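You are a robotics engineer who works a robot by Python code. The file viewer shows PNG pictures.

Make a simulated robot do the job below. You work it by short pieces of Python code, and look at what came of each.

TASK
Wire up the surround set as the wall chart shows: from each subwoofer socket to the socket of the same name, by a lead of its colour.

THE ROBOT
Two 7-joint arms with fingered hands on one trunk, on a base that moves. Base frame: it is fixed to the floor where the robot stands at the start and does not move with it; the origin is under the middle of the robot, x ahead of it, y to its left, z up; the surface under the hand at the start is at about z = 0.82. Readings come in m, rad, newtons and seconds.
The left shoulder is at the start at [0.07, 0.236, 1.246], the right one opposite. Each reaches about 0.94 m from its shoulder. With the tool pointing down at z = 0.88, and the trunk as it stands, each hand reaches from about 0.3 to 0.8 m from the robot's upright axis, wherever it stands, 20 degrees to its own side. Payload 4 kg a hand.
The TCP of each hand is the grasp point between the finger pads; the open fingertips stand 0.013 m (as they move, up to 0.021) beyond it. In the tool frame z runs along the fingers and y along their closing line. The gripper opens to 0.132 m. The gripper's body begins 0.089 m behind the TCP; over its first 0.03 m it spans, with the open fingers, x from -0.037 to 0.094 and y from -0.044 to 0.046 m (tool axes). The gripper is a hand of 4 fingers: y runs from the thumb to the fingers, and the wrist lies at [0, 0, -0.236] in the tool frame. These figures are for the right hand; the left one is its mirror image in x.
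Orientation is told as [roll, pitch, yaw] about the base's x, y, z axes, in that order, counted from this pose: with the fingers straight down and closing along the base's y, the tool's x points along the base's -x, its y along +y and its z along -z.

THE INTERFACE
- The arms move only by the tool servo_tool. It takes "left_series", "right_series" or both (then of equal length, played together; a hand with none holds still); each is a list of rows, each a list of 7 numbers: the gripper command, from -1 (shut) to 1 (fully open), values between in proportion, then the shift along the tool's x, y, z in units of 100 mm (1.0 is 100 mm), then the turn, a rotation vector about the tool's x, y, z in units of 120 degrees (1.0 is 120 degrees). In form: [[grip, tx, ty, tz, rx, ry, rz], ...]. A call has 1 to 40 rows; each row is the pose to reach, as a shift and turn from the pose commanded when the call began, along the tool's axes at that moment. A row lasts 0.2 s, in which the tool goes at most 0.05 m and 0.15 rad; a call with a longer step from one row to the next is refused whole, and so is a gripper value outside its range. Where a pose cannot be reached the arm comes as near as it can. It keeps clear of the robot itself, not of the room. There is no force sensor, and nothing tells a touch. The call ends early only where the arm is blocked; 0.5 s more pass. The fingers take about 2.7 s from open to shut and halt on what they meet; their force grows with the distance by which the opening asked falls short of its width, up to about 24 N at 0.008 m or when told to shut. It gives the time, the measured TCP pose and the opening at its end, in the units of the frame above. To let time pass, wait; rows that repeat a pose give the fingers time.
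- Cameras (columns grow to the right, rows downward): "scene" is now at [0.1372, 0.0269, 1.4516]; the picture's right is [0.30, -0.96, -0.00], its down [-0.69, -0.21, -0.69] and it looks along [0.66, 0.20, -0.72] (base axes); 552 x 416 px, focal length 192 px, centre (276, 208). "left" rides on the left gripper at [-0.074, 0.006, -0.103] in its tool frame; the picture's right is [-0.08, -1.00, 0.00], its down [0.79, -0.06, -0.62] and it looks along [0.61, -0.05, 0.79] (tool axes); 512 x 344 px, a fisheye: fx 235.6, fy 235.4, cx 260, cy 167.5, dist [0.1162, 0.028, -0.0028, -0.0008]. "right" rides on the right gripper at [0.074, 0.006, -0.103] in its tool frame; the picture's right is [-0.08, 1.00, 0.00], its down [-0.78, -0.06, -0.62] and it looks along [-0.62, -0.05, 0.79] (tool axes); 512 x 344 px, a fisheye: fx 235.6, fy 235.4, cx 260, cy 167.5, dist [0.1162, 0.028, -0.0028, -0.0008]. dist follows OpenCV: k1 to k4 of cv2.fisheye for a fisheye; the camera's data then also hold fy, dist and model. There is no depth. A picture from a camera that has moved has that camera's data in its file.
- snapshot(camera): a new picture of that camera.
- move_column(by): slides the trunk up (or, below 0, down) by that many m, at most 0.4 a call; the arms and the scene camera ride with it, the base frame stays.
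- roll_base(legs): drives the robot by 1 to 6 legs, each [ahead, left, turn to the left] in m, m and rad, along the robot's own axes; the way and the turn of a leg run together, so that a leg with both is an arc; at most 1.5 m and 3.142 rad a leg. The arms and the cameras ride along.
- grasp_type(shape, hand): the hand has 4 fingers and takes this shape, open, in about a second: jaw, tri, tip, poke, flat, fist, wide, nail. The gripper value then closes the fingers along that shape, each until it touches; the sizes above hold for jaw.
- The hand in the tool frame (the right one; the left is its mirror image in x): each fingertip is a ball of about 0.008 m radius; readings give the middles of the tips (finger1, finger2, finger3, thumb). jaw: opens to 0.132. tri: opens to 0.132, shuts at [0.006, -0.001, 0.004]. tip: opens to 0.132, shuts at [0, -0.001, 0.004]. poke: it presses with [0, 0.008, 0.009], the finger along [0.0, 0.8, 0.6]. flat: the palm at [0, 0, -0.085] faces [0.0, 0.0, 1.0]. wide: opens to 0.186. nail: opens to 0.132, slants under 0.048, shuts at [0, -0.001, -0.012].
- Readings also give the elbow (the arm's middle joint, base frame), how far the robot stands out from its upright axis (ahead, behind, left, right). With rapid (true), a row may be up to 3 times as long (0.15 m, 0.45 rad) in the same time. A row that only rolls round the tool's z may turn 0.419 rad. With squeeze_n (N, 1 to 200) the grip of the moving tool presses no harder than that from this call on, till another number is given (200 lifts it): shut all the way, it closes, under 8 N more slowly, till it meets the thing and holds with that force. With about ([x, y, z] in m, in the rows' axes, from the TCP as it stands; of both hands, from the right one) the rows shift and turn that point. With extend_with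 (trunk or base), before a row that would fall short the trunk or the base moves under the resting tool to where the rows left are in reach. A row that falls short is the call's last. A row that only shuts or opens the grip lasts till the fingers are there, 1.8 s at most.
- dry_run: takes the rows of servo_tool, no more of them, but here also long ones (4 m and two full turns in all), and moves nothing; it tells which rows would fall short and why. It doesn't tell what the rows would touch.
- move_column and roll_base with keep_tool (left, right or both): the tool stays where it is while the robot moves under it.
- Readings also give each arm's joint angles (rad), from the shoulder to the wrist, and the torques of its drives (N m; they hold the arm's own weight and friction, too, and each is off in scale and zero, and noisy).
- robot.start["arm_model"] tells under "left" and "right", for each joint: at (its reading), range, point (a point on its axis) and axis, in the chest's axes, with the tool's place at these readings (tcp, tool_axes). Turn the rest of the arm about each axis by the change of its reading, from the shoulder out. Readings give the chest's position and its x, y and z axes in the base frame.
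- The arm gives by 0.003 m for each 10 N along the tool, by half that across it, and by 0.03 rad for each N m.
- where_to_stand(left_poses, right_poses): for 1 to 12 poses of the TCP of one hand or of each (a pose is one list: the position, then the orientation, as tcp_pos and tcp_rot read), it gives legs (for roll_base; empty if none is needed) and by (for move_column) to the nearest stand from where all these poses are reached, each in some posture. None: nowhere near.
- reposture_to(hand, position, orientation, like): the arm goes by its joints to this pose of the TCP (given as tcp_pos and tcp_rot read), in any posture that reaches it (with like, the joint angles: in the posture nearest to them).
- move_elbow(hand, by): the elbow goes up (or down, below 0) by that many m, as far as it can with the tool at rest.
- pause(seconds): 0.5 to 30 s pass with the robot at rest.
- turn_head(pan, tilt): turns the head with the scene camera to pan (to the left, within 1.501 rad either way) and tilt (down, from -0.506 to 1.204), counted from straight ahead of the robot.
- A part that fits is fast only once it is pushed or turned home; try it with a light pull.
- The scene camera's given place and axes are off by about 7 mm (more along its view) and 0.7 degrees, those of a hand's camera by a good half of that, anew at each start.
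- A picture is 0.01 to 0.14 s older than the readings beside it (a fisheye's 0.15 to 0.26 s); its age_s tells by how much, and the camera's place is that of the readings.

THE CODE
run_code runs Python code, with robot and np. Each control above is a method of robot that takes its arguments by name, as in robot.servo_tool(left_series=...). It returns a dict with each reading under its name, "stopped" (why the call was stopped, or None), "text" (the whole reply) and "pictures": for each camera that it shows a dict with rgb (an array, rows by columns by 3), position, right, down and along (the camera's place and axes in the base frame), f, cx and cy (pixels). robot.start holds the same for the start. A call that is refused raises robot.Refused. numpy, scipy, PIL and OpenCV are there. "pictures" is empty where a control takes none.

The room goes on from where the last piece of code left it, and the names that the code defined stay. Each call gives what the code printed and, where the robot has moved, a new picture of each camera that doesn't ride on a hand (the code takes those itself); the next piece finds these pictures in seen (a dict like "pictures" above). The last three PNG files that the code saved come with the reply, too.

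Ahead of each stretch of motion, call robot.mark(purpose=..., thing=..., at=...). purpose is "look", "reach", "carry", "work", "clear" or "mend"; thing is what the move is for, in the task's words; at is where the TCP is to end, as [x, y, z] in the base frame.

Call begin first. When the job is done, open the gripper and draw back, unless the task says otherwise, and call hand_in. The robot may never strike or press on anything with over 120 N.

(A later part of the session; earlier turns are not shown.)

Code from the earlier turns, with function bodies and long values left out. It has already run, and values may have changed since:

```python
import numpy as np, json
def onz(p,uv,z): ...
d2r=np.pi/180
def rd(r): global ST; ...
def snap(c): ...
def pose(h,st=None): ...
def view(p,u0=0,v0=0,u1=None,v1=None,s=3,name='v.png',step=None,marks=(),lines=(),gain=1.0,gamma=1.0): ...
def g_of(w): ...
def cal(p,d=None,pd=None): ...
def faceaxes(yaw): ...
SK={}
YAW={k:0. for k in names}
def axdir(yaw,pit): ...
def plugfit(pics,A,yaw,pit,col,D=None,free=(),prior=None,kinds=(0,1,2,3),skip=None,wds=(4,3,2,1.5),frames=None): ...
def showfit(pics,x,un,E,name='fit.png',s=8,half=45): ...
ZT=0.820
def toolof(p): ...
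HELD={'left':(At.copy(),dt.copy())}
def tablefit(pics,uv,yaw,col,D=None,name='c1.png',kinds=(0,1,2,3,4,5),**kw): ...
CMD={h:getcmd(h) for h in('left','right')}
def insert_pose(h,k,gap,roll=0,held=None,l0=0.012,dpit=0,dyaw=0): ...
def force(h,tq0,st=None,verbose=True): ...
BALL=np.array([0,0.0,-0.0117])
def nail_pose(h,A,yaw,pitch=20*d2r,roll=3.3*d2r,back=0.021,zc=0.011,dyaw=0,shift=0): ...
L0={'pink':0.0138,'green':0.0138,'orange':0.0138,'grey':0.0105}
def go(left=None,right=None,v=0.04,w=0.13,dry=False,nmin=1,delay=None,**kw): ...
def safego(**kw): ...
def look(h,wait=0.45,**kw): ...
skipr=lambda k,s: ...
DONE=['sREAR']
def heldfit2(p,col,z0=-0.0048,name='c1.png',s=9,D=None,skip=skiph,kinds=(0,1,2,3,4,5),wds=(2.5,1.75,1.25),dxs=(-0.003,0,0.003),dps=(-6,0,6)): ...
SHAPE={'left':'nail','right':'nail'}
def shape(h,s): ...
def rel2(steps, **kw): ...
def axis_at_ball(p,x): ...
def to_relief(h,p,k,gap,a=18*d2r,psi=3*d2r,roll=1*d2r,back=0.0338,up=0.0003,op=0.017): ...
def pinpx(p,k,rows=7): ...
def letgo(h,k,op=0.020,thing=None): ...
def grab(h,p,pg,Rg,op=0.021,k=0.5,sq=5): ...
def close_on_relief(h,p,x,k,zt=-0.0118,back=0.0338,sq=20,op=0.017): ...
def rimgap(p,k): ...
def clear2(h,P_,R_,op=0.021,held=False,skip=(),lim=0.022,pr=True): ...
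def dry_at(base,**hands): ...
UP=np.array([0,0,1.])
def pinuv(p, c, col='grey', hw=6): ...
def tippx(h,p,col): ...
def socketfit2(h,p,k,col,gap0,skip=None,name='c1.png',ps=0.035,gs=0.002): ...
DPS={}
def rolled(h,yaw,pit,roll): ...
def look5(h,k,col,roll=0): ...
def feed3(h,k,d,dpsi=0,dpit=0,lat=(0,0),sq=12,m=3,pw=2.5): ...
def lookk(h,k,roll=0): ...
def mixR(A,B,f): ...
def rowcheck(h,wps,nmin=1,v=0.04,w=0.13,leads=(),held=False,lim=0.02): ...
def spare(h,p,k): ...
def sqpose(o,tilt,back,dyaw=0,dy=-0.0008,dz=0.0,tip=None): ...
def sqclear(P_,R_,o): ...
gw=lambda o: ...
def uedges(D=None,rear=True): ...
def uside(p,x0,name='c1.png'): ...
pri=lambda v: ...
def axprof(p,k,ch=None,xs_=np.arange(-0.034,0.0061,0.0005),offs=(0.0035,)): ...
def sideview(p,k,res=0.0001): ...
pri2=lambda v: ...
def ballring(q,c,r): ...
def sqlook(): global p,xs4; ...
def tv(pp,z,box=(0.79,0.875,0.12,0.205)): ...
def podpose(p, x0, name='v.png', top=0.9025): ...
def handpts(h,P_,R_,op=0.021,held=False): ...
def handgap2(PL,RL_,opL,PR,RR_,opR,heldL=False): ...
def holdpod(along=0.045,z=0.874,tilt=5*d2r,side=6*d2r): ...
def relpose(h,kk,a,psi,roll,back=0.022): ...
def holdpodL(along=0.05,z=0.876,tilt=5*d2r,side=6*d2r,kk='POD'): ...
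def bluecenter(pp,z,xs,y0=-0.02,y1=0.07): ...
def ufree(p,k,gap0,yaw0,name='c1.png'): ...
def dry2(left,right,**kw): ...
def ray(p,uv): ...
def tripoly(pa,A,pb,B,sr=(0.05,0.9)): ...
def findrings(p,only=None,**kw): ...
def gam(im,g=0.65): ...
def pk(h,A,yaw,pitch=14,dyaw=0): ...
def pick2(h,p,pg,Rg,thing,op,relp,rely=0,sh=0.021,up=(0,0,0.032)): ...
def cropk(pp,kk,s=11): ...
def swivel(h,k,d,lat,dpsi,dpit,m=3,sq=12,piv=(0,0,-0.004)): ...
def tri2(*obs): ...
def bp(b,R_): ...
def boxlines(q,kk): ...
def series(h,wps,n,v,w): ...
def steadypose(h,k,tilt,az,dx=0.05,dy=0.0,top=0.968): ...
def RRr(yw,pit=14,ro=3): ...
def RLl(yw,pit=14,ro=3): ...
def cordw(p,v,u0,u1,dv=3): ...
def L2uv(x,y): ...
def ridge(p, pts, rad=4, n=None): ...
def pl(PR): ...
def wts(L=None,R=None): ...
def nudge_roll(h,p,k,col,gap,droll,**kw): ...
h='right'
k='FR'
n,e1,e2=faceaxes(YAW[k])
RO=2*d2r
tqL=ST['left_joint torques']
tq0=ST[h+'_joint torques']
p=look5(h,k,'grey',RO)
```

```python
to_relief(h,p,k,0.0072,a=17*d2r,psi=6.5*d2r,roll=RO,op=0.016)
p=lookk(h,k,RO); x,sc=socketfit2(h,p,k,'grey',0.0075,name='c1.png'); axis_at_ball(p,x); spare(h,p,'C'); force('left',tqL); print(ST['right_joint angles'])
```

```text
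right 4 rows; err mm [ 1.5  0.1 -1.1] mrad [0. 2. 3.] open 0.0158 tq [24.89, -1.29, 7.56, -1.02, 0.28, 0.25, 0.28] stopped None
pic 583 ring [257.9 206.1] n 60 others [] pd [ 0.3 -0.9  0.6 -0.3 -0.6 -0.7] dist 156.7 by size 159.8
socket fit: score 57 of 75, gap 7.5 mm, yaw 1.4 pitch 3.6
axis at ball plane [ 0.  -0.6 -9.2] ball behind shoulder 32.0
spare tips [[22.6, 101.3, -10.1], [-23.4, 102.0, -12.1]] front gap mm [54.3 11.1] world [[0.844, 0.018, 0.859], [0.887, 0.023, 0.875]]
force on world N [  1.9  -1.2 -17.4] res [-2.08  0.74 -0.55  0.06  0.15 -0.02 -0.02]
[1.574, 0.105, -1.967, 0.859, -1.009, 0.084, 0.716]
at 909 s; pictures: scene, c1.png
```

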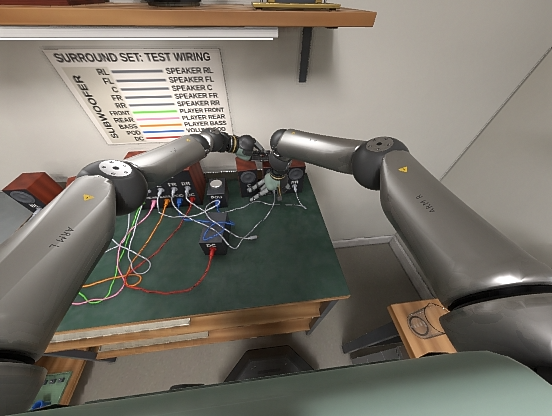

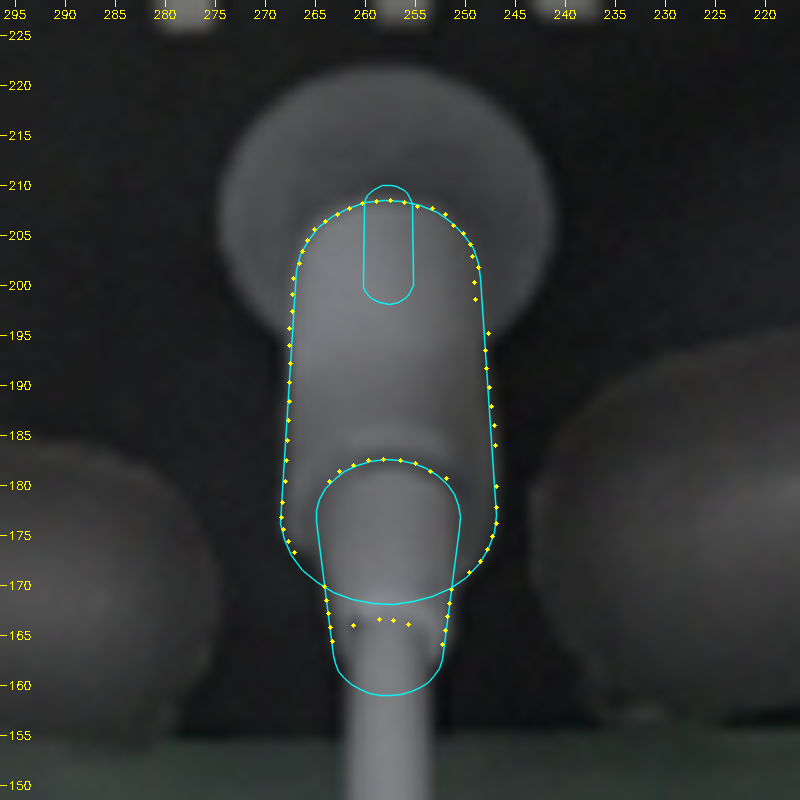

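```python
robot.mark(purpose='work',thing='grey plug for speaker FR',at=[float(a) for a in relpose(h,k,17,6.5,2,0.031)[0]])
close_on_relief(h,p,x,k,zt=-0.0122,back=0.0333,op=0.016); tq0=ST[h+'_joint torques']
p=lookk(h,k,RO); x,sc=socketfit2(h,p,k,'grey',0.0075,skip=skipr,name='v.png',ps=0.08); P0,R_=toolof(p); ax,bk=axis_at_ball(p,x); print('ball - axis',((P0+R_@BALL-SK[k])*1000).round(1),'cmd off',((P0-CMD[h][0])*1000).round(1))
```

```text
axis at ball plane [ 0.  -0.6 -9.2] ball behind shoulder 32.0
shift [-1.1  0.1 -2. ]
right 2 rows; err mm [ 1.  -1.5 -0.8] mrad [0. 2. 2.] open 0.0 tq [25.13, -1.31, 7.99, -1.1, 0.45, 0.12, 0.25] stopped None
pic 584 ring [257.4 209.7] n 60 others [] pd [-0.   0.3 -0.   0.1  0.   0.3] dist 157.4 by size 158.8
socket fit: score 35 of 45, gap 8.1 mm, yaw 2.8 pitch 1.0
axis at ball plane [  0.   -1.6 -13. ] ball behind shoulder 33.1
ball - axis [-41.2  -0.2  -1.9] cmd off [ 1.  -0.2 -0.2]
at 911 s; pictures: scene, v.png
```

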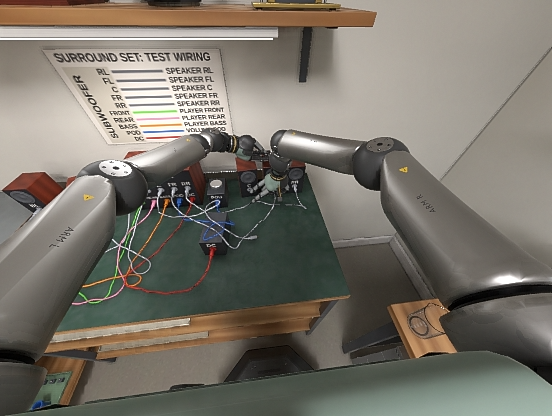

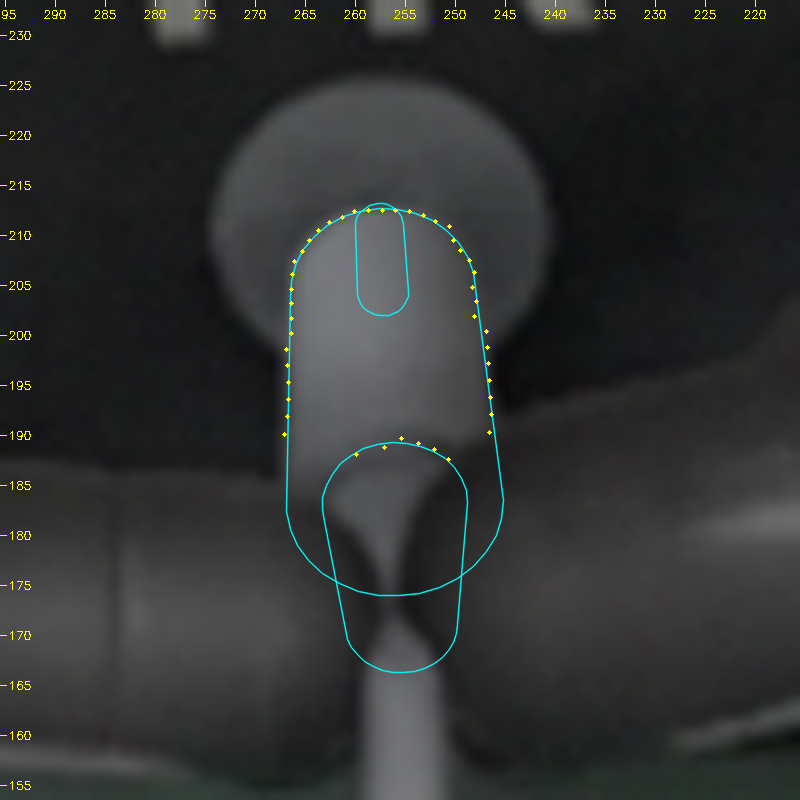

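```python
fs=(0.18,0.38,0.58,0.76,0.9,1)
st={h:[(-1,n*0.020*f+(e1*0.0015+e2*0.0008)*min(1,f*2.5)+e2*0.0023*f) for f in fs],'left':[(1,(-n*0.003+UP*-0.002)*f) for f in(0.15,0.3,0.5,0.7,0.85,1)]}
rel2(st,squeeze_n=20); F=force(h,tq0)
p=lookk(h,k,RO); P_,R_=toolof(p); bf=(SK[k]-P_-R_@BALL)@n; print('ball - axis',((P_+R_@BALL-SK[k])*1000).round(1),'travel',((P_-P0)*1000).round(1))
x,sc=socketfit2(h,p,k,'grey',max(bf-0.0305,0),skip=skipr,name='c1.png',ps=0.08); axis_at_ball(p,x); rimgap(p,k); spare(h,p,'C')
```

```text
right 6 rows; err mm [-6.9 -0.8 -2.5] open 0.0008 stopped None
left 6 rows; err mm [ 4.1 -2.3 14.1] open 0.0 stopped None
force on world N [20.6  1.8 -1.2] res [ 0.31 -0.71 -0.91 -1.28  0.02  0.12  0.07]
pic 585 ring [255.2 202.3] n 59 others ['RR'] pd [-2.3  0.4  0.1 -0.1  0.7 -0.5] dist 148.9 by size 151.2
ball - axis [-31.5   1.3  -0.9] travel [9.6 1.5 1. ]
socket fit: score 28 of 32, gap 0.5 mm, yaw -0.3 pitch 0.3
axis at ball plane [  0.   -0.9 -12.6] ball behind shoulder 31.0
from v 202 [64 65 65 65 66 67 68 67 58 40 33 33 36 37 40 40 35 21 11 10  9 16 43 55]
spare tips [[22.7, 81.3, 2.6], [-22.9, 88.2, -0.9]] front gap mm [42.6  0.1] world [[0.857, 0.0, 0.846], [0.899, 0.012, 0.863]]
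at 914 s; pictures: scene, c1.png
```

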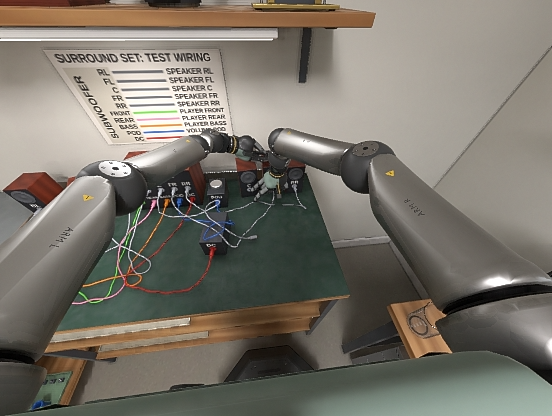

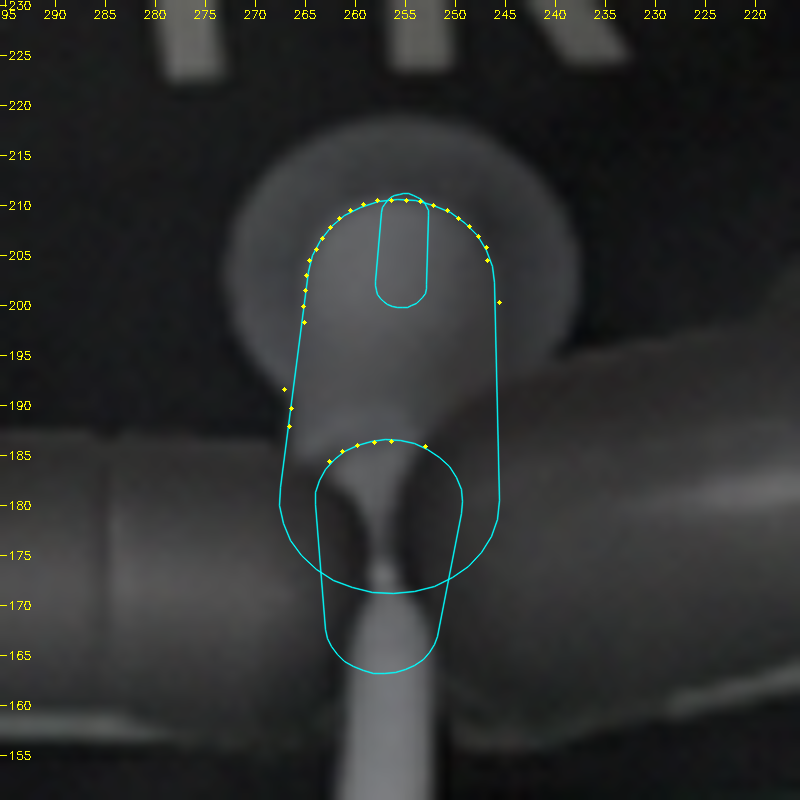

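```python
robot.mark(purpose='work',thing='grey plug for speaker FR',at=[float(a) for a in P_])
back=(CMD[h][0]-pose(h)[0])@n+0.005; Pb=P_.copy(); print(back)
rel2({h:[(-1,-n*back*f-e2*0.0022*f-e1*0.001*f) for f in(0.4,0.8,1)],'left':[(1,n*0.004*f) for f in(0.4,0.8,1)]}); F=force(h,tq0)
p=lookk(h,k,RO); P_,R_=toolof(p); print('moved',((P_-Pb)*1000).round(1),'ball - axis',((P_+R_@BALL-SK[k])*1000).round(1))
x,sc=socketfit2(h,p,k,'grey',0.0,skip=skipr,name='c1.png'); rimgap(p,k)
```

```text
0.011900617295420687
right 3 rows; err mm [ 2.9 -0.8  0.7] open 0.0002 stopped None
left 3 rows; err mm [ 0.8 -2.1 13.4] open 0.0 stopped None
force on world N [-3.2 -0.4 -1.3] res [ 0.39  0.06 -0.4   0.03  0.01  0.03  0.03]
pic 586 ring [255.8 202.4] n 59 others ['RR'] pd [-2.2  0.5 -0.5 -0.1  1.2 -0.3] dist 151.1 by size 153.5
moved [-1.8 -0.4  0.6] ball - axis [-33.5   0.9  -0.3]
socket fit: score 32 of 38, gap 0.0 mm, yaw 0.5 pitch 0.5
from v 202 [71 71 70 70 69 68 68 68 61 45 36 39 41 44 48 49 39 22 12 12 12 21 46 58]
at 915 s; pictures: scene, c1.png
```

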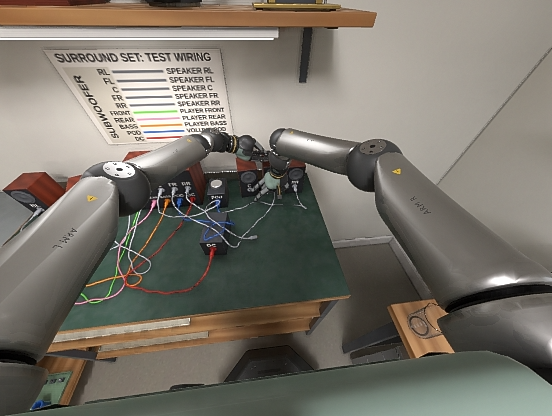

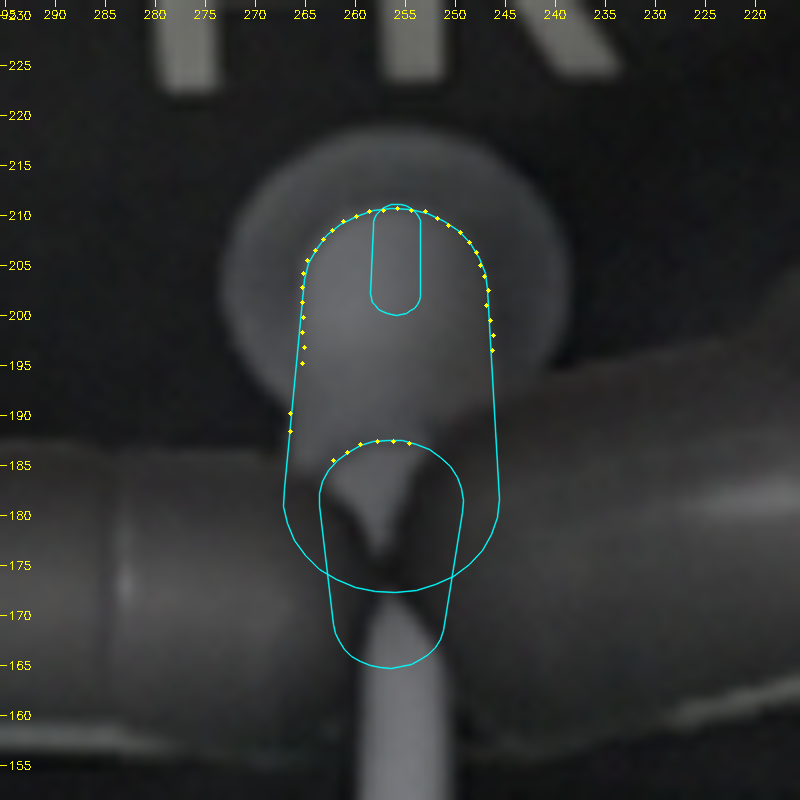

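```python
DONE.append('FR')
aw=letgo(h,k,op=0.018,thing='grey plug for speaker FR')
PsC,RsC=steadypose('right','C',62,-105,0.049,0.0)
wr=[(*aw,g_of(0.018)),(*bp((0.835,-0.095,0.95),RRr(6,16,3)),g_of(0.02)),(*bp((0.80,-0.16,1.03),RRr(15,14,3)),g_of(0.02))]
PL_,RL_=CMD['left']; RLn=RLl(-55,12,8)
wl=[(PL_+np.array([0,0.004,0.05]),RL_,1),(np.array([0.90,0.02,1.09]),mixR(RL_,RLn,0.3),1),(np.array([0.79,0.05,1.08]),mixR(RL_,RLn,0.7),1),(np.array([0.70,0.04,1.03]),RLn,1)]
rowcheck('right',wr,nmin=7); rowcheck('left',wl,w=0.145); r=go(left=wl,right=wr,dry=True,w=0.145,delay={'left':0,'right':0},nmin=7)
ps=snap('scene'); view(ps,150,170,320,290,7,name='b.png',gamma=0.8)
```

```text
right 2 rows; err mm [ 0.1 -0.5  0.6] mrad [3. 1. 3.] open 0.0159 tq [24.69, -1.4, 7.26, -1.19, 0.32, 0.19, 0.27] stopped None
right 7 rows {'plug FR': (7.0, 'f2', 0), 'C': (11.0, 'f3', 0)}
left 17 rows {'C': (8.0, 'f2P', 0), 'wall': (10.0, 'cam', 0), 'FR': (11.0, 'f3D', 0)}
17 rows; every row is in reach
left
  least gap between hands 0.032
at 916 s; pictures: scene, b.png
```

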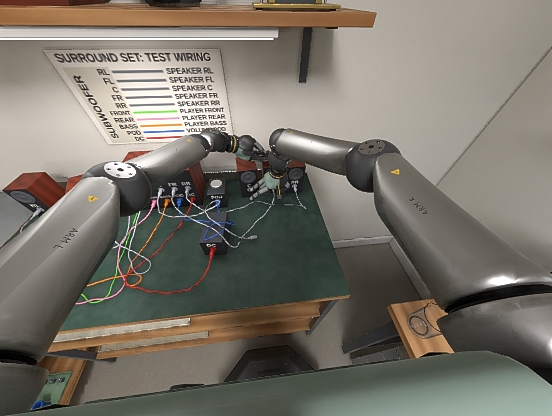

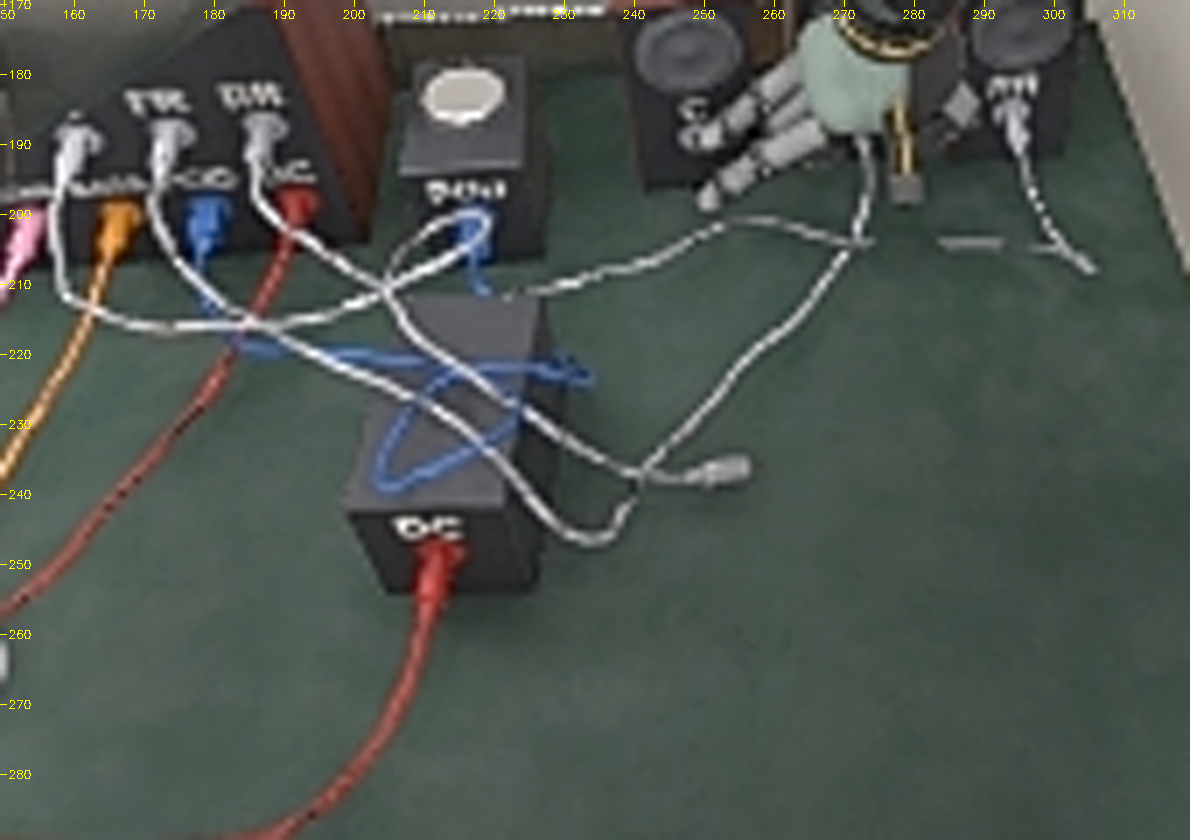

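```python
RLn=RLl(-65,12,6)
wl=[(PL_+np.array([0,0.004,0.05]),RL_,1),(np.array([0.90,0.02,1.09]),mixR(RL_,RLn,0.3),1),(np.array([0.79,0.03,1.07]),mixR(RL_,RLn,0.7),1),(np.array([0.69,0.0,1.0]),RLn,1)]
wr=[(*aw,g_of(0.018)),(*bp((0.835,-0.10,0.95),RRr(6,16,3)),g_of(0.02)),(*bp((0.81,-0.21,1.04),RRr(10,14,3)),g_of(0.02))]
robot.mark(purpose='reach',thing='grey plug for speaker C',at=[0.68,0.02,0.82])
safego(left=wl,right=wr,w=0.145,delay={'left':0,'right':0},nmin=7)
shape('left','nail')
h='left'; p=look(h,keep=False); pR=look('right',keep=False,wait=0); ps=snap('scene')
view(p,s=2,name='a.png',gamma=0.8); view(ps,150,170,320,290,7,name='b.png',gamma=0.8); view(pR,s=2,name='c.png',gamma=0.8)
```

```text
16 rows; every row is in reach
left
  least gap between hands 0.032
left 16 rows; err mm [ 1.2  0.8 -1.1] mrad [-3. -4.  2.] open 0.0 tq [28.12, 0.82, 8.35, -3.32, 0.52, 0.24, -0.15] stopped None
right 16 rows; err mm [-1.1  0.3  0.4] mrad [1. 1. 3.] open 0.0195 tq [22.07, -3.37, 9.91, -1.42, 0.16, 0.3, 0.23] stopped None
left nail open 0.1319 t 921.1
pic 588 pd [-0.2 -0.3  0.   0.1  0.3 -1.1] {'C': [0.2, 0.2], 'FR': [-1.4, -0.5]}
pic 589 pd [-0.5  0.3 -0.8  0.7  1.5 -0.8] {'C': [-0.3, 0.8], 'FR': [0.4, -1.0], 'RR': [0.2, -1.1]}
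at 921 s; pictures: scene, a.png, b.png, c.png
```

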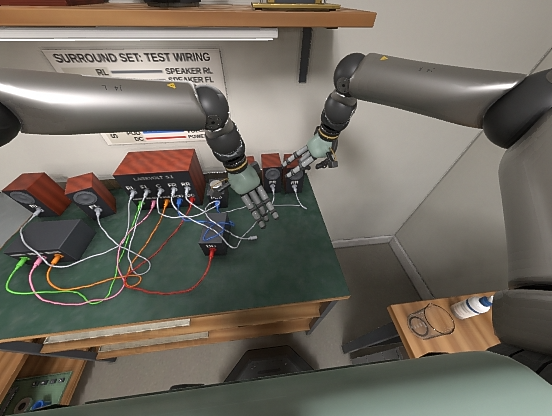

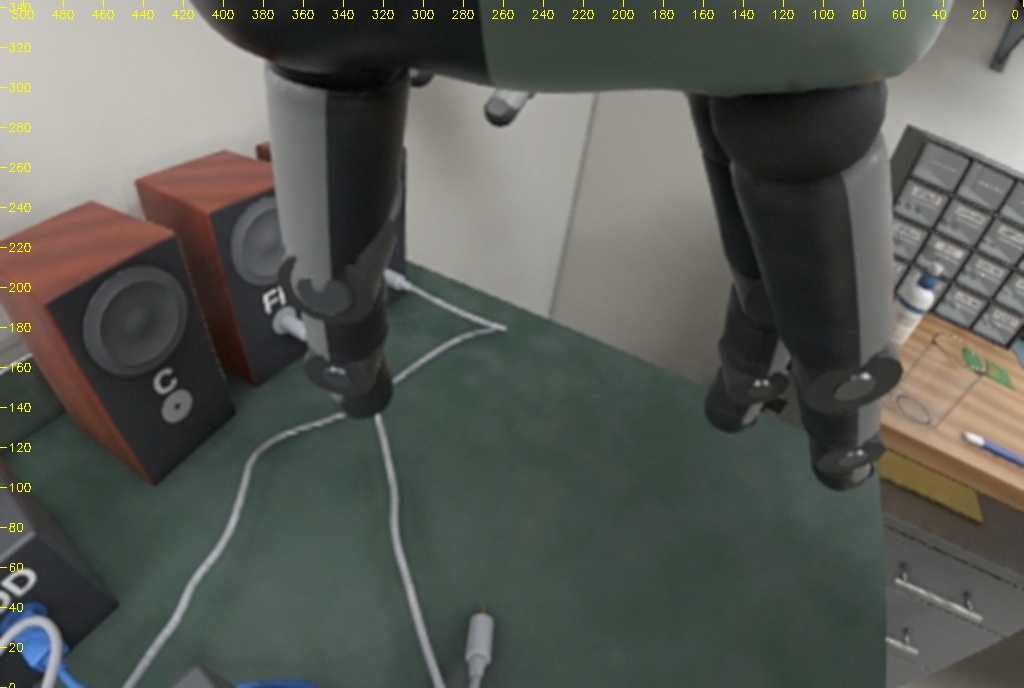

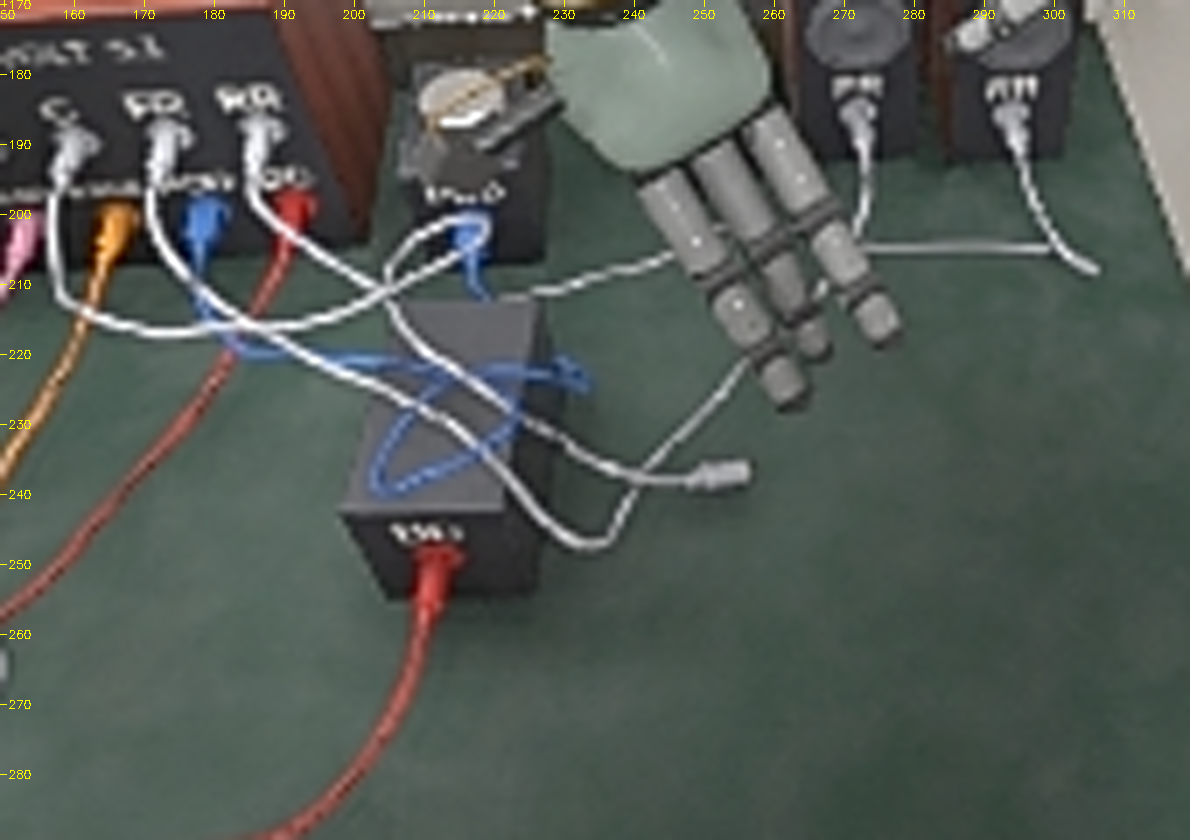

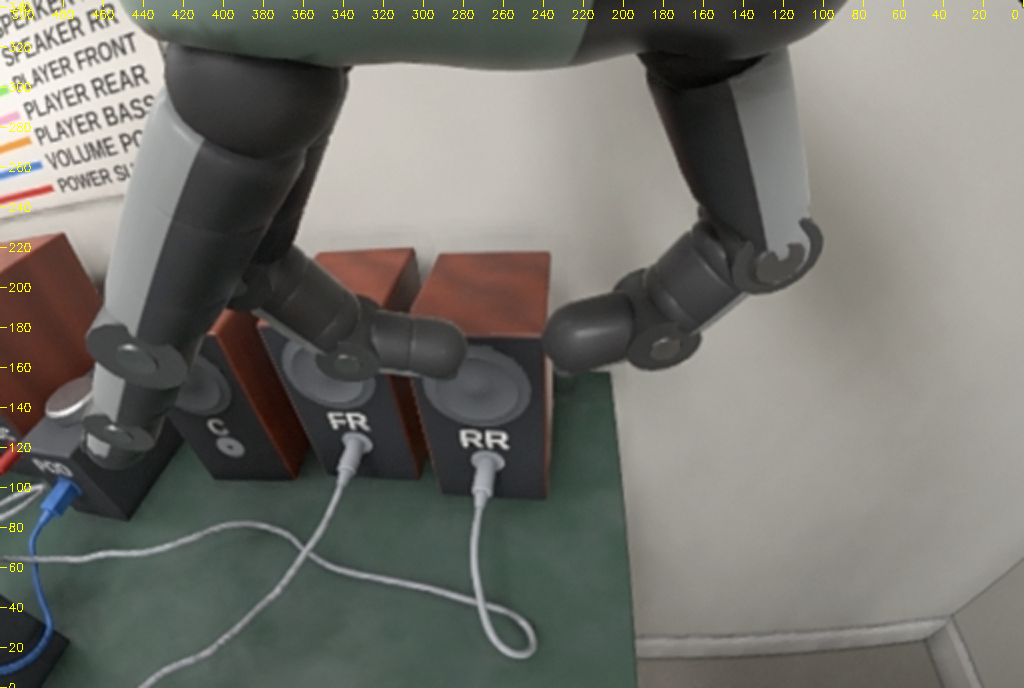

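```python
x3=tablefit([p],L2uv(482,617),-80*d2r,'grey',D=DPS['grey'],name='c1.png'); print('g3r',x3[:3].round(4),x3[3]/d2r,x3[4]/d2r)
qs=cal(ps); print([onz(qs,uv,0.826).round(3).tolist() for uv in [(256.3,237),(249,237.3),(241,237.5)]])
print(tri2((p,L2uv(482,617)),(ps,(256.3,237))),tri2((p,L2uv(477,675)),(ps,(246.5,237.6))))
for pit in (15,12,9):
  for dy in (-6,5,15):
    P_,R_=nail_pose('left',x3[:3],x3[3],pit*d2r,3.8*d2r,back=0.021,zc=0.0107,dyaw=dy*d2r); print(pit,dy,end=' '); clear2('left',P_,R_,0.02,lim=0.03)
view(p,200,0,420,110,5,name='a.png',gamma=0.7)
```

```text
fit A [0.6825 0.0058 0.8256] yaw -66.3 pit -0.2 {} n 65 med 0.41 out 18 sd [0.13 0.21 0.3 ] [0.3 1.1]
g3r [0.6825 0.0058 0.8256] -66.2818587368834 -0.2271806036194601
[[0.679, 0.006, 0.826], [0.68, 0.033, 0.826], [0.683, 0.063, 0.826]]
(array([0.68293421, 0.00494499, 0.82083332]), [[0.0, -1.0], [0.2, -0.2]]) (array([0.66758895, 0.03913902, 0.84655571]), [[0.2, -1.9], [0.4, -0.3]])
15 -6 clear DC cam -24 | table th 0 | plug DC cam 29
15 5 clear DC cam -15 | table th 0
15 15 clear DC cam -1 | table th 0
12 -6 clear DC cam -19 | table th 0
12 5 clear DC cam -11 | table th 0
12 15 clear table th 0 | DC cam 1
9 -6 clear DC cam -13 | table th 0
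9 5 clear DC cam -6 | table th 0
9 15 clear table th 0 | DC cam 3
at 921 s; pictures: c1.png, a.png
```

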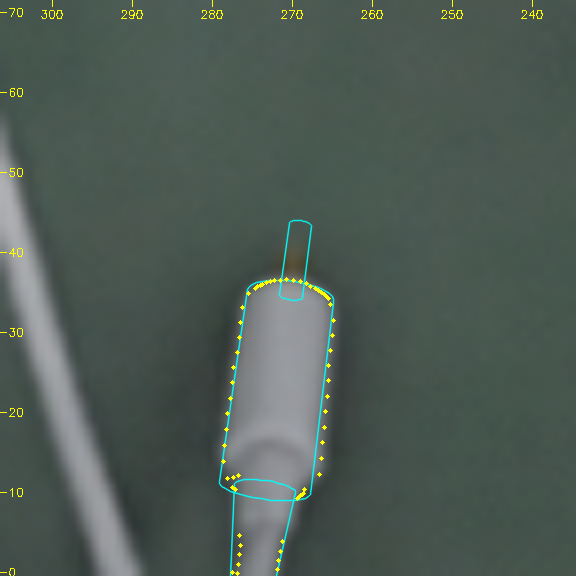

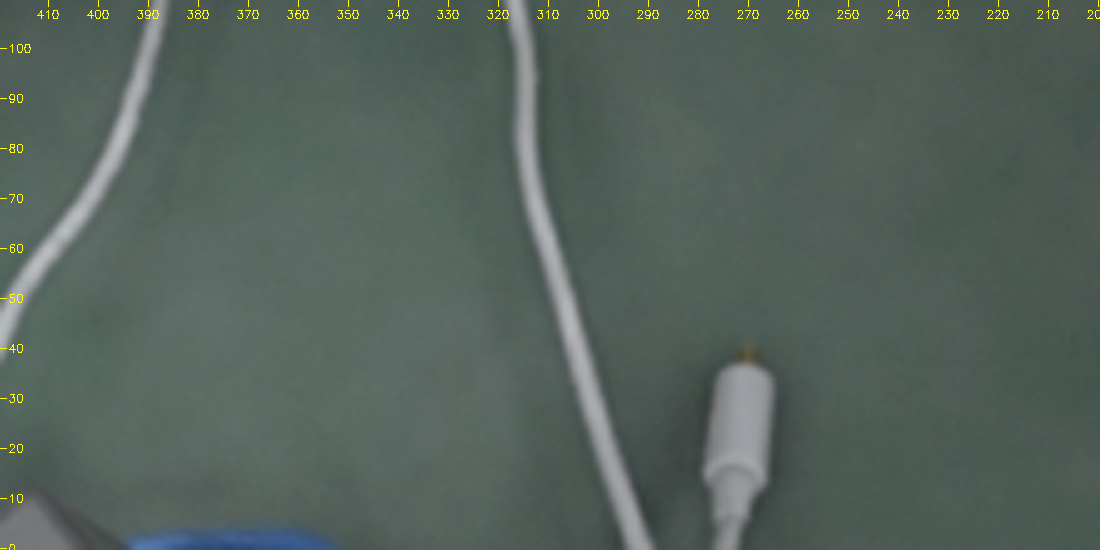

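```python
def slantfit(pics,A0,yaw,pit,name='c1.png'):
    def pri(x):
        d=axdir(x[3],x[4]); zt=x[2]+L0['grey']*d[2]-0.0016*np.cos(x[4]); zs=x[2]-DPS['grey']['R']*np.cos(x[4]); return [(min(zt,zs)-ZT)/0.0003]
    x,un,E=plugfit(pics,np.array(A0),yaw,pit,'grey',D=DPS['grey'],kinds=(0,1,2,3,4,5),prior=pri)
    if name: showfit(pics,x,un,E,name,8,36)
    return x
for pit in (-18,-28): x3=slantfit([p],(0.6825,0.006,0.8262),-66*d2r,pit*d2r)
def slant_pose(h,x,rel=16*d2r,back=0.021,dyaw=-6*d2r,roll=3*d2r,z0=-0.006):
    d=axdir(x[3],x[4]); c=x[:3]-back*d; R_=rolled(h,x[3]+dyaw,rel+x[4],roll); return c-R_@np.array([0,-0.001*0,z0]),R_
for dy in (-6,0):
    P_,R_=slant_pose('left',x3,dyaw=dy*d2r); clear2('left',P_,R_,0.02,lim=0.04); print(handpts('left',P_,R_,0.02)['cam'])
for uv in [(241,237.5),(233,234.5),(226,230),(220,226),(214,222),(208,217)]: print(uv,[onz(qs,uv,z).round(3).tolist() for z in (0.87,0.89,0.91,0.93)])
```

```text
fit A [0.6817 0.0078 0.8258] yaw -65.9 pit -24.9 {} n 79 med 0.16 out 1 sd [0.1  0.19 0.32] [0.2 0.6]
fit A [0.6817 0.0078 0.8258] yaw -65.9 pit -24.9 {} n 79 med 0.16 out 1 sd [0.1  0.19 0.32] [0.2 0.6]
clear table th 10 | DC cam 31
(array([0.65463257, 0.08361506, 0.94575154]), 0.022)
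clear table th 10 | DC cam 33
(array([0.64863246, 0.08127563, 0.94575154]), 0.022)
(241, 237.5) [[0.654, 0.058, 0.87], [0.64, 0.055, 0.89], [0.627, 0.053, 0.91], [0.614, 0.05, 0.93]]
(233, 234.5) [[0.669, 0.086, 0.87], [0.656, 0.082, 0.89], [0.642, 0.079, 0.91], [0.628, 0.075, 0.93]]
(226, 230) [[0.692, 0.111, 0.87], [0.677, 0.107, 0.89], [0.662, 0.102, 0.91], [0.648, 0.098, 0.93]]
(220, 226) [[0.712, 0.134, 0.87], [0.697, 0.129, 0.89], [0.681, 0.124, 0.91], [0.666, 0.118, 0.93]]
(214, 222) [[0.733, 0.157, 0.87], [0.717, 0.151, 0.89], [0.701, 0.145, 0.91], [0.685, 0.139, 0.93]]
(208, 217) [[0.759, 0.182, 0.87], [0.743, 0.175, 0.89], [0.726, 0.168, 0.91], [0.709, 0.162, 0.93]]
at 921 s; pictures: c1.png
```

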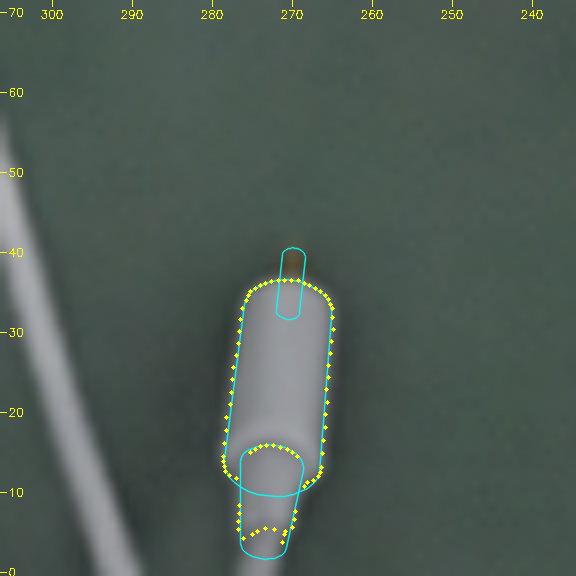

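```python
pg,Rg=slant_pose('left',x3,dyaw=-6*d2r)
robot.mark(purpose='reach',thing='grey plug for speaker C',at=[float(a) for a in pg])
wps=[(pg-Rg[:,2]*0.10+np.array([0,-0.008,0]),mixR(CMD[h][1],Rg,0.7),g_of(0.02)),(pg-Rg[:,2]*0.035,Rg,g_of(0.02))]
rowcheck(h,wps,nmin=11); safego(left=wps,nmin=11,squeeze_n=20)
p=look(h,keep=False); x3b=slantfit([p],x3[:3],x3[3],x3[4]); view(p,s=2,name='a.png',gamma=0.8); print(ST['left_opening'])
```

```text
left 11 rows {}
11 rows; every row is in reach
left
left 11 rows; err mm [ 1.7 -0.4 -1. ] mrad [-2. -3. -3.] open 0.0233 tq [29.84, 1.83, 6.68, -2.51, -0.09, 0.07, -0.04] stopped None
pic 591 pd [-0.6 -0.3 -0.1  0.5  0.6 -1.3] {'C': [0.2, 0.0], 'FR': [-2.1, -0.1]}
fit A [0.6818 0.0088 0.8262] yaw -66.1 pit -26.5 {} n 79 med 0.17 out 2 sd [0.08 0.18 0.29] [0.2 0.3]
0.0233
at 924 s; pictures: scene, c1.png, a.png
```

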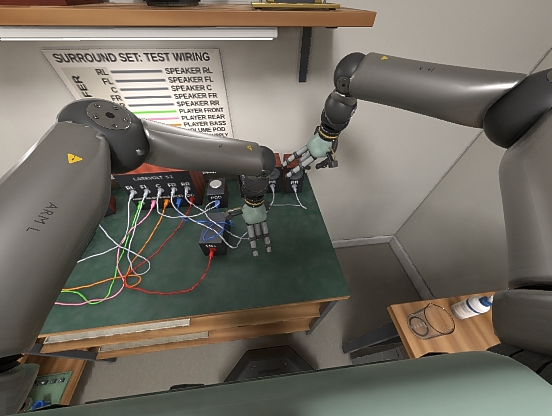

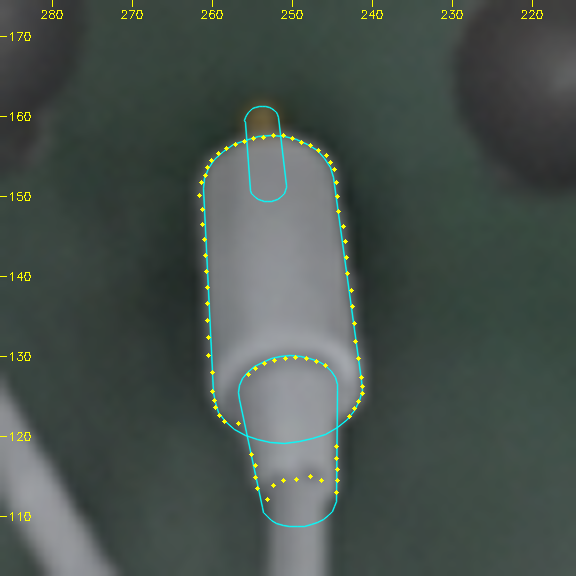

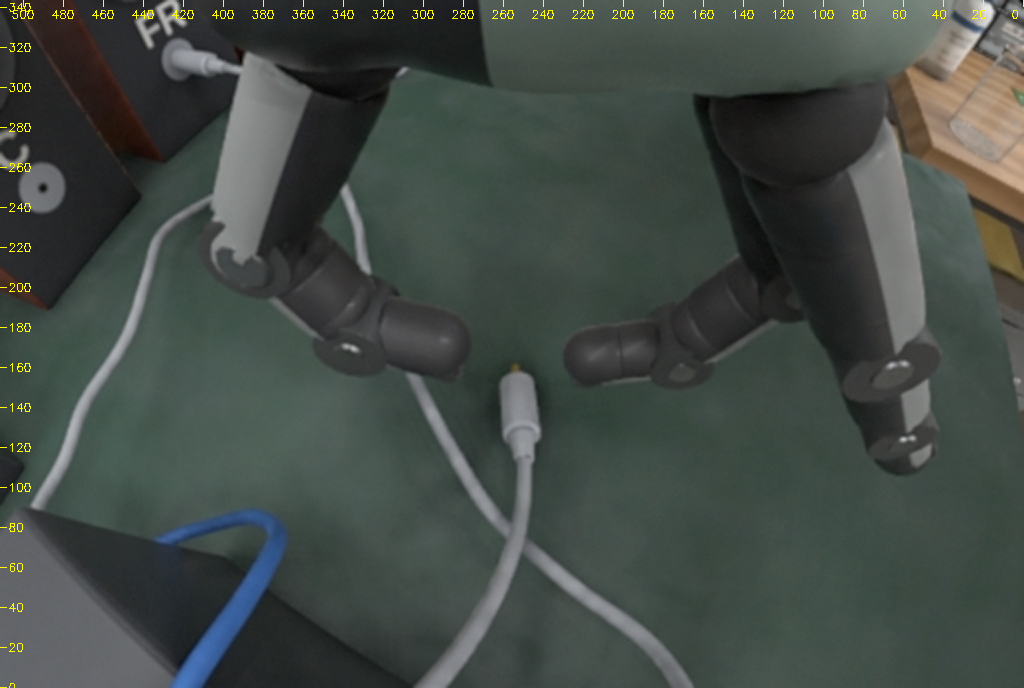

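```python
pg,Rg=slant_pose('left',x3b,rel=17*d2r,back=0.0205,dyaw=-7*d2r,z0=-0.0058)
robot.mark(purpose='reach',thing='grey plug for speaker C',at=[float(a) for a in pg])
r=grab(h,p,pg,Rg,op=0.020)
HELD[h]=(np.array([0.0196,-0.003,0.001]),np.array([np.cos(17*d2r),-0.08,np.sin(17*d2r)])/np.linalg.norm([1,0.08]))
p=look(h,keep=False); heldfit2(p,'grey',name='c2.png',D=DPS['grey']); view(p,225,130,280,210,11,name='a.png',gamma=0.6,gain=1.2)
```

```text
left grab: err [ 0.1 -1.  -0.7] open 0.005 stopped None [[-0.0228, 0.0881, -0.001], [-0.0004, 0.0096, -0.011], [0.0234, 0.09, -0.0032], [-0.0006, -0.0132, -0.0114]]
pic 592 no rings
held: score 34 of 50; in tool [21.7 -3.   1.1] rel pitch 14.6 yaw -2.9 axis at x=0 [ 0.  -1.9 -4.5]
at 927 s; pictures: scene, c2.png, a.png
```

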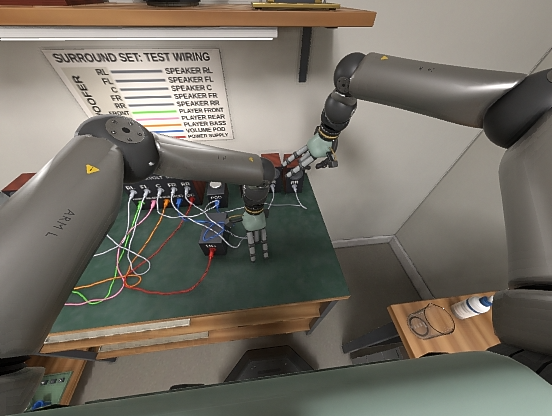

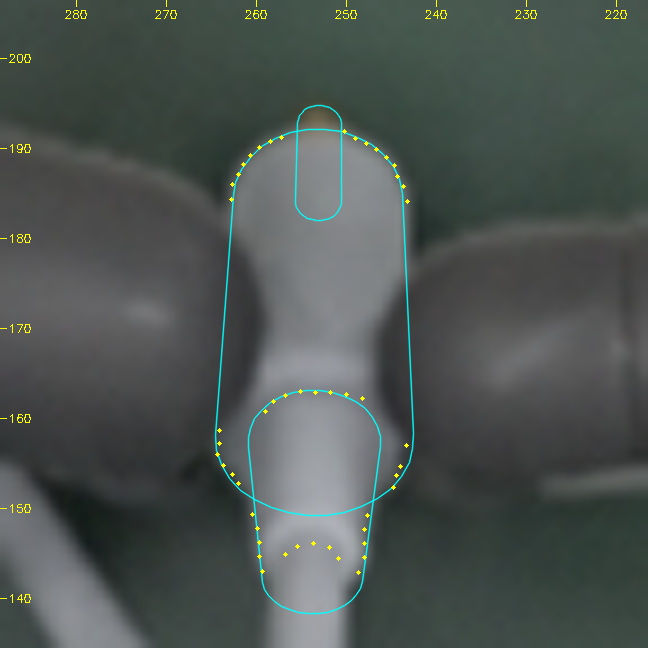

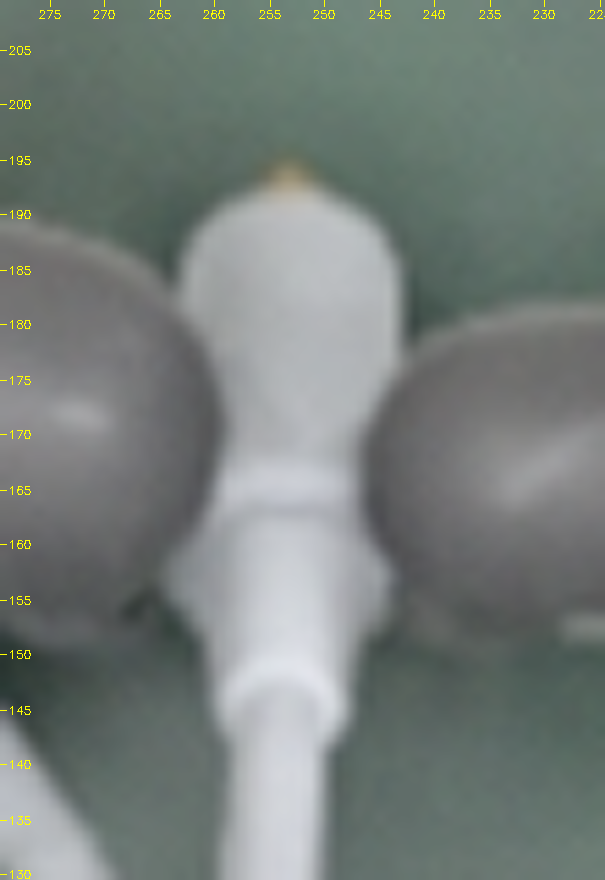

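```python
k='C'; n,e1,e2=faceaxes(YAW[k]); RO=13*d2r
Pi,Ri=insert_pose(h,k,0.012,RO,l0=L0['grey'],dyaw=-1*d2r,dpit=0*d2r)
wl=[(*bp((0.692,-0.015,0.852),RLl(-70,-2,4)),-1),(*bp((0.735,-0.06,0.87),RLl(-56,7,6)),-1),(*bp((0.80,-0.03,0.882),RLl(-28,12,10)),-1),(Pi,Ri,-1)]
rowcheck('left',wl,held=True,w=0.12,v=0.03)
P_,R_=insert_pose(h,k,-0.0035,RO,l0=L0['grey'],dyaw=-1*d2r); clear2(h,P_,R_,0.005,False)
sv=SHAPE['right']; SHAPE['right']='flat'
for az in (-105,-110,-115):
    Ps,Rs=steadypose('right','C',62,az,0.049,0.0); print(az,Ps.round(3),end=' '); clear2('right',Ps,Rs,0.0,False,lim=0.03); print('   gap',handgap2(P_,R_,0.005,Ps,Rs,0.0))
Ps,Rs=steadypose('right','C',62,-108,0.049,0.0); RR0=CMD['right'][1]
wr=[(np.array([0.87,-0.16,1.075]),mixR(RR0,Rs,0.5),1),(np.array([0.94,-0.04,1.06]),Rs,1),(Ps+np.array([0,0,0.009]),Rs,1)]
rowcheck('right',wr,w=0.12,v=0.03); r=go(left=wl,right=wr,dry=True,w=0.12,v=0.03); SHAPE['right']=sv
```

```text
left 15 rows {'table': (9.0, 'f3', 0), 'plug FR': (14.0, 'f3', 14)}
clear FR f3 7 | C body-25,-30,-105 14 | plug FR f1 14
-105 [0.955 0.029 1.01 ] clear wall cam 8 | FR f1P 11 | C f3P 12
   gap (0.031, 'body-25,30,-105', 'f3D')
-110 [0.955 0.029 1.01 ] clear C f3P 11 | FR f1P 11 | wall cam 18
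   gap (0.026, 'body-25,30,-105', 'f3P')
-115 [0.955 0.029 1.01 ] clear C f3P 11 | FR f1P 11 | wall cam 28
   gap (0.021, 'body-25,30,-105', 'f3P')
right 26 rows {'wall': (14.0, 'cam', 25), 'C': (20.0, 'f3P', 25)}
26 rows; every row is in reach
left
  least gap between hands 0.039
at 927 s; pictures: scene
```

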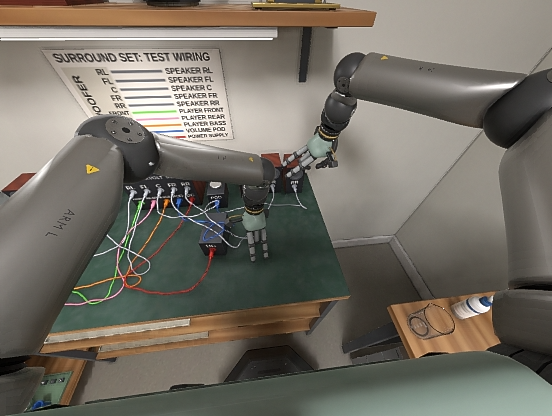

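```python
print(dry_at(ST['robot x, y, heading'],left=[wl[2][:2],(Pi,Ri),(P_+n*0.012,R_)]))
shape('right','flat')
robot.mark(purpose='carry',thing='grey plug for speaker C',at=[float(a) for a in Pi])
safego(left=wl[:2],right=wr[:1],w=0.145,v=0.04,squeeze_n=5)
p=look(h,keep=False); heldfit2(p,'grey',name='c2.png',D=DPS['grey']); ps=snap('scene'); view(ps,150,170,320,290,7,name='b.png',gamma=0.8)
```

```text
every row is in reach left
right flat open 0.0 t 927.8
11 rows; every row is in reach
left
  least gap between hands 0.073
left 11 rows; err mm [ 0.4 -0.  -0.4] mrad [-3. -2.  2.] open 0.0049 tq [31.22, 1.49, 7.19, -2.26, 0.55, 0.17, -0.16] stopped None
right 11 rows; err mm [ 1.6 -0.7  0.5] mrad [ 2. -2. -1.] open 0.1259 tq [20.35, -3.94, 11.64, -1.09, 1.11, 0.12, 0.31] stopped None
pic 593 pd [-0.8 -0.3  0.3  1.   0.  -1.9] {'C': [0.1, 0.1], 'RR': [-1.0, -0.6]}
held: score 37 of 47; in tool [20.9 -2.7  1.2] rel pitch 16.2 yaw -1.9 axis at x=0 [ 0.  -2.  -4.9]
at 931 s; pictures: scene, c2.png, b.png
```

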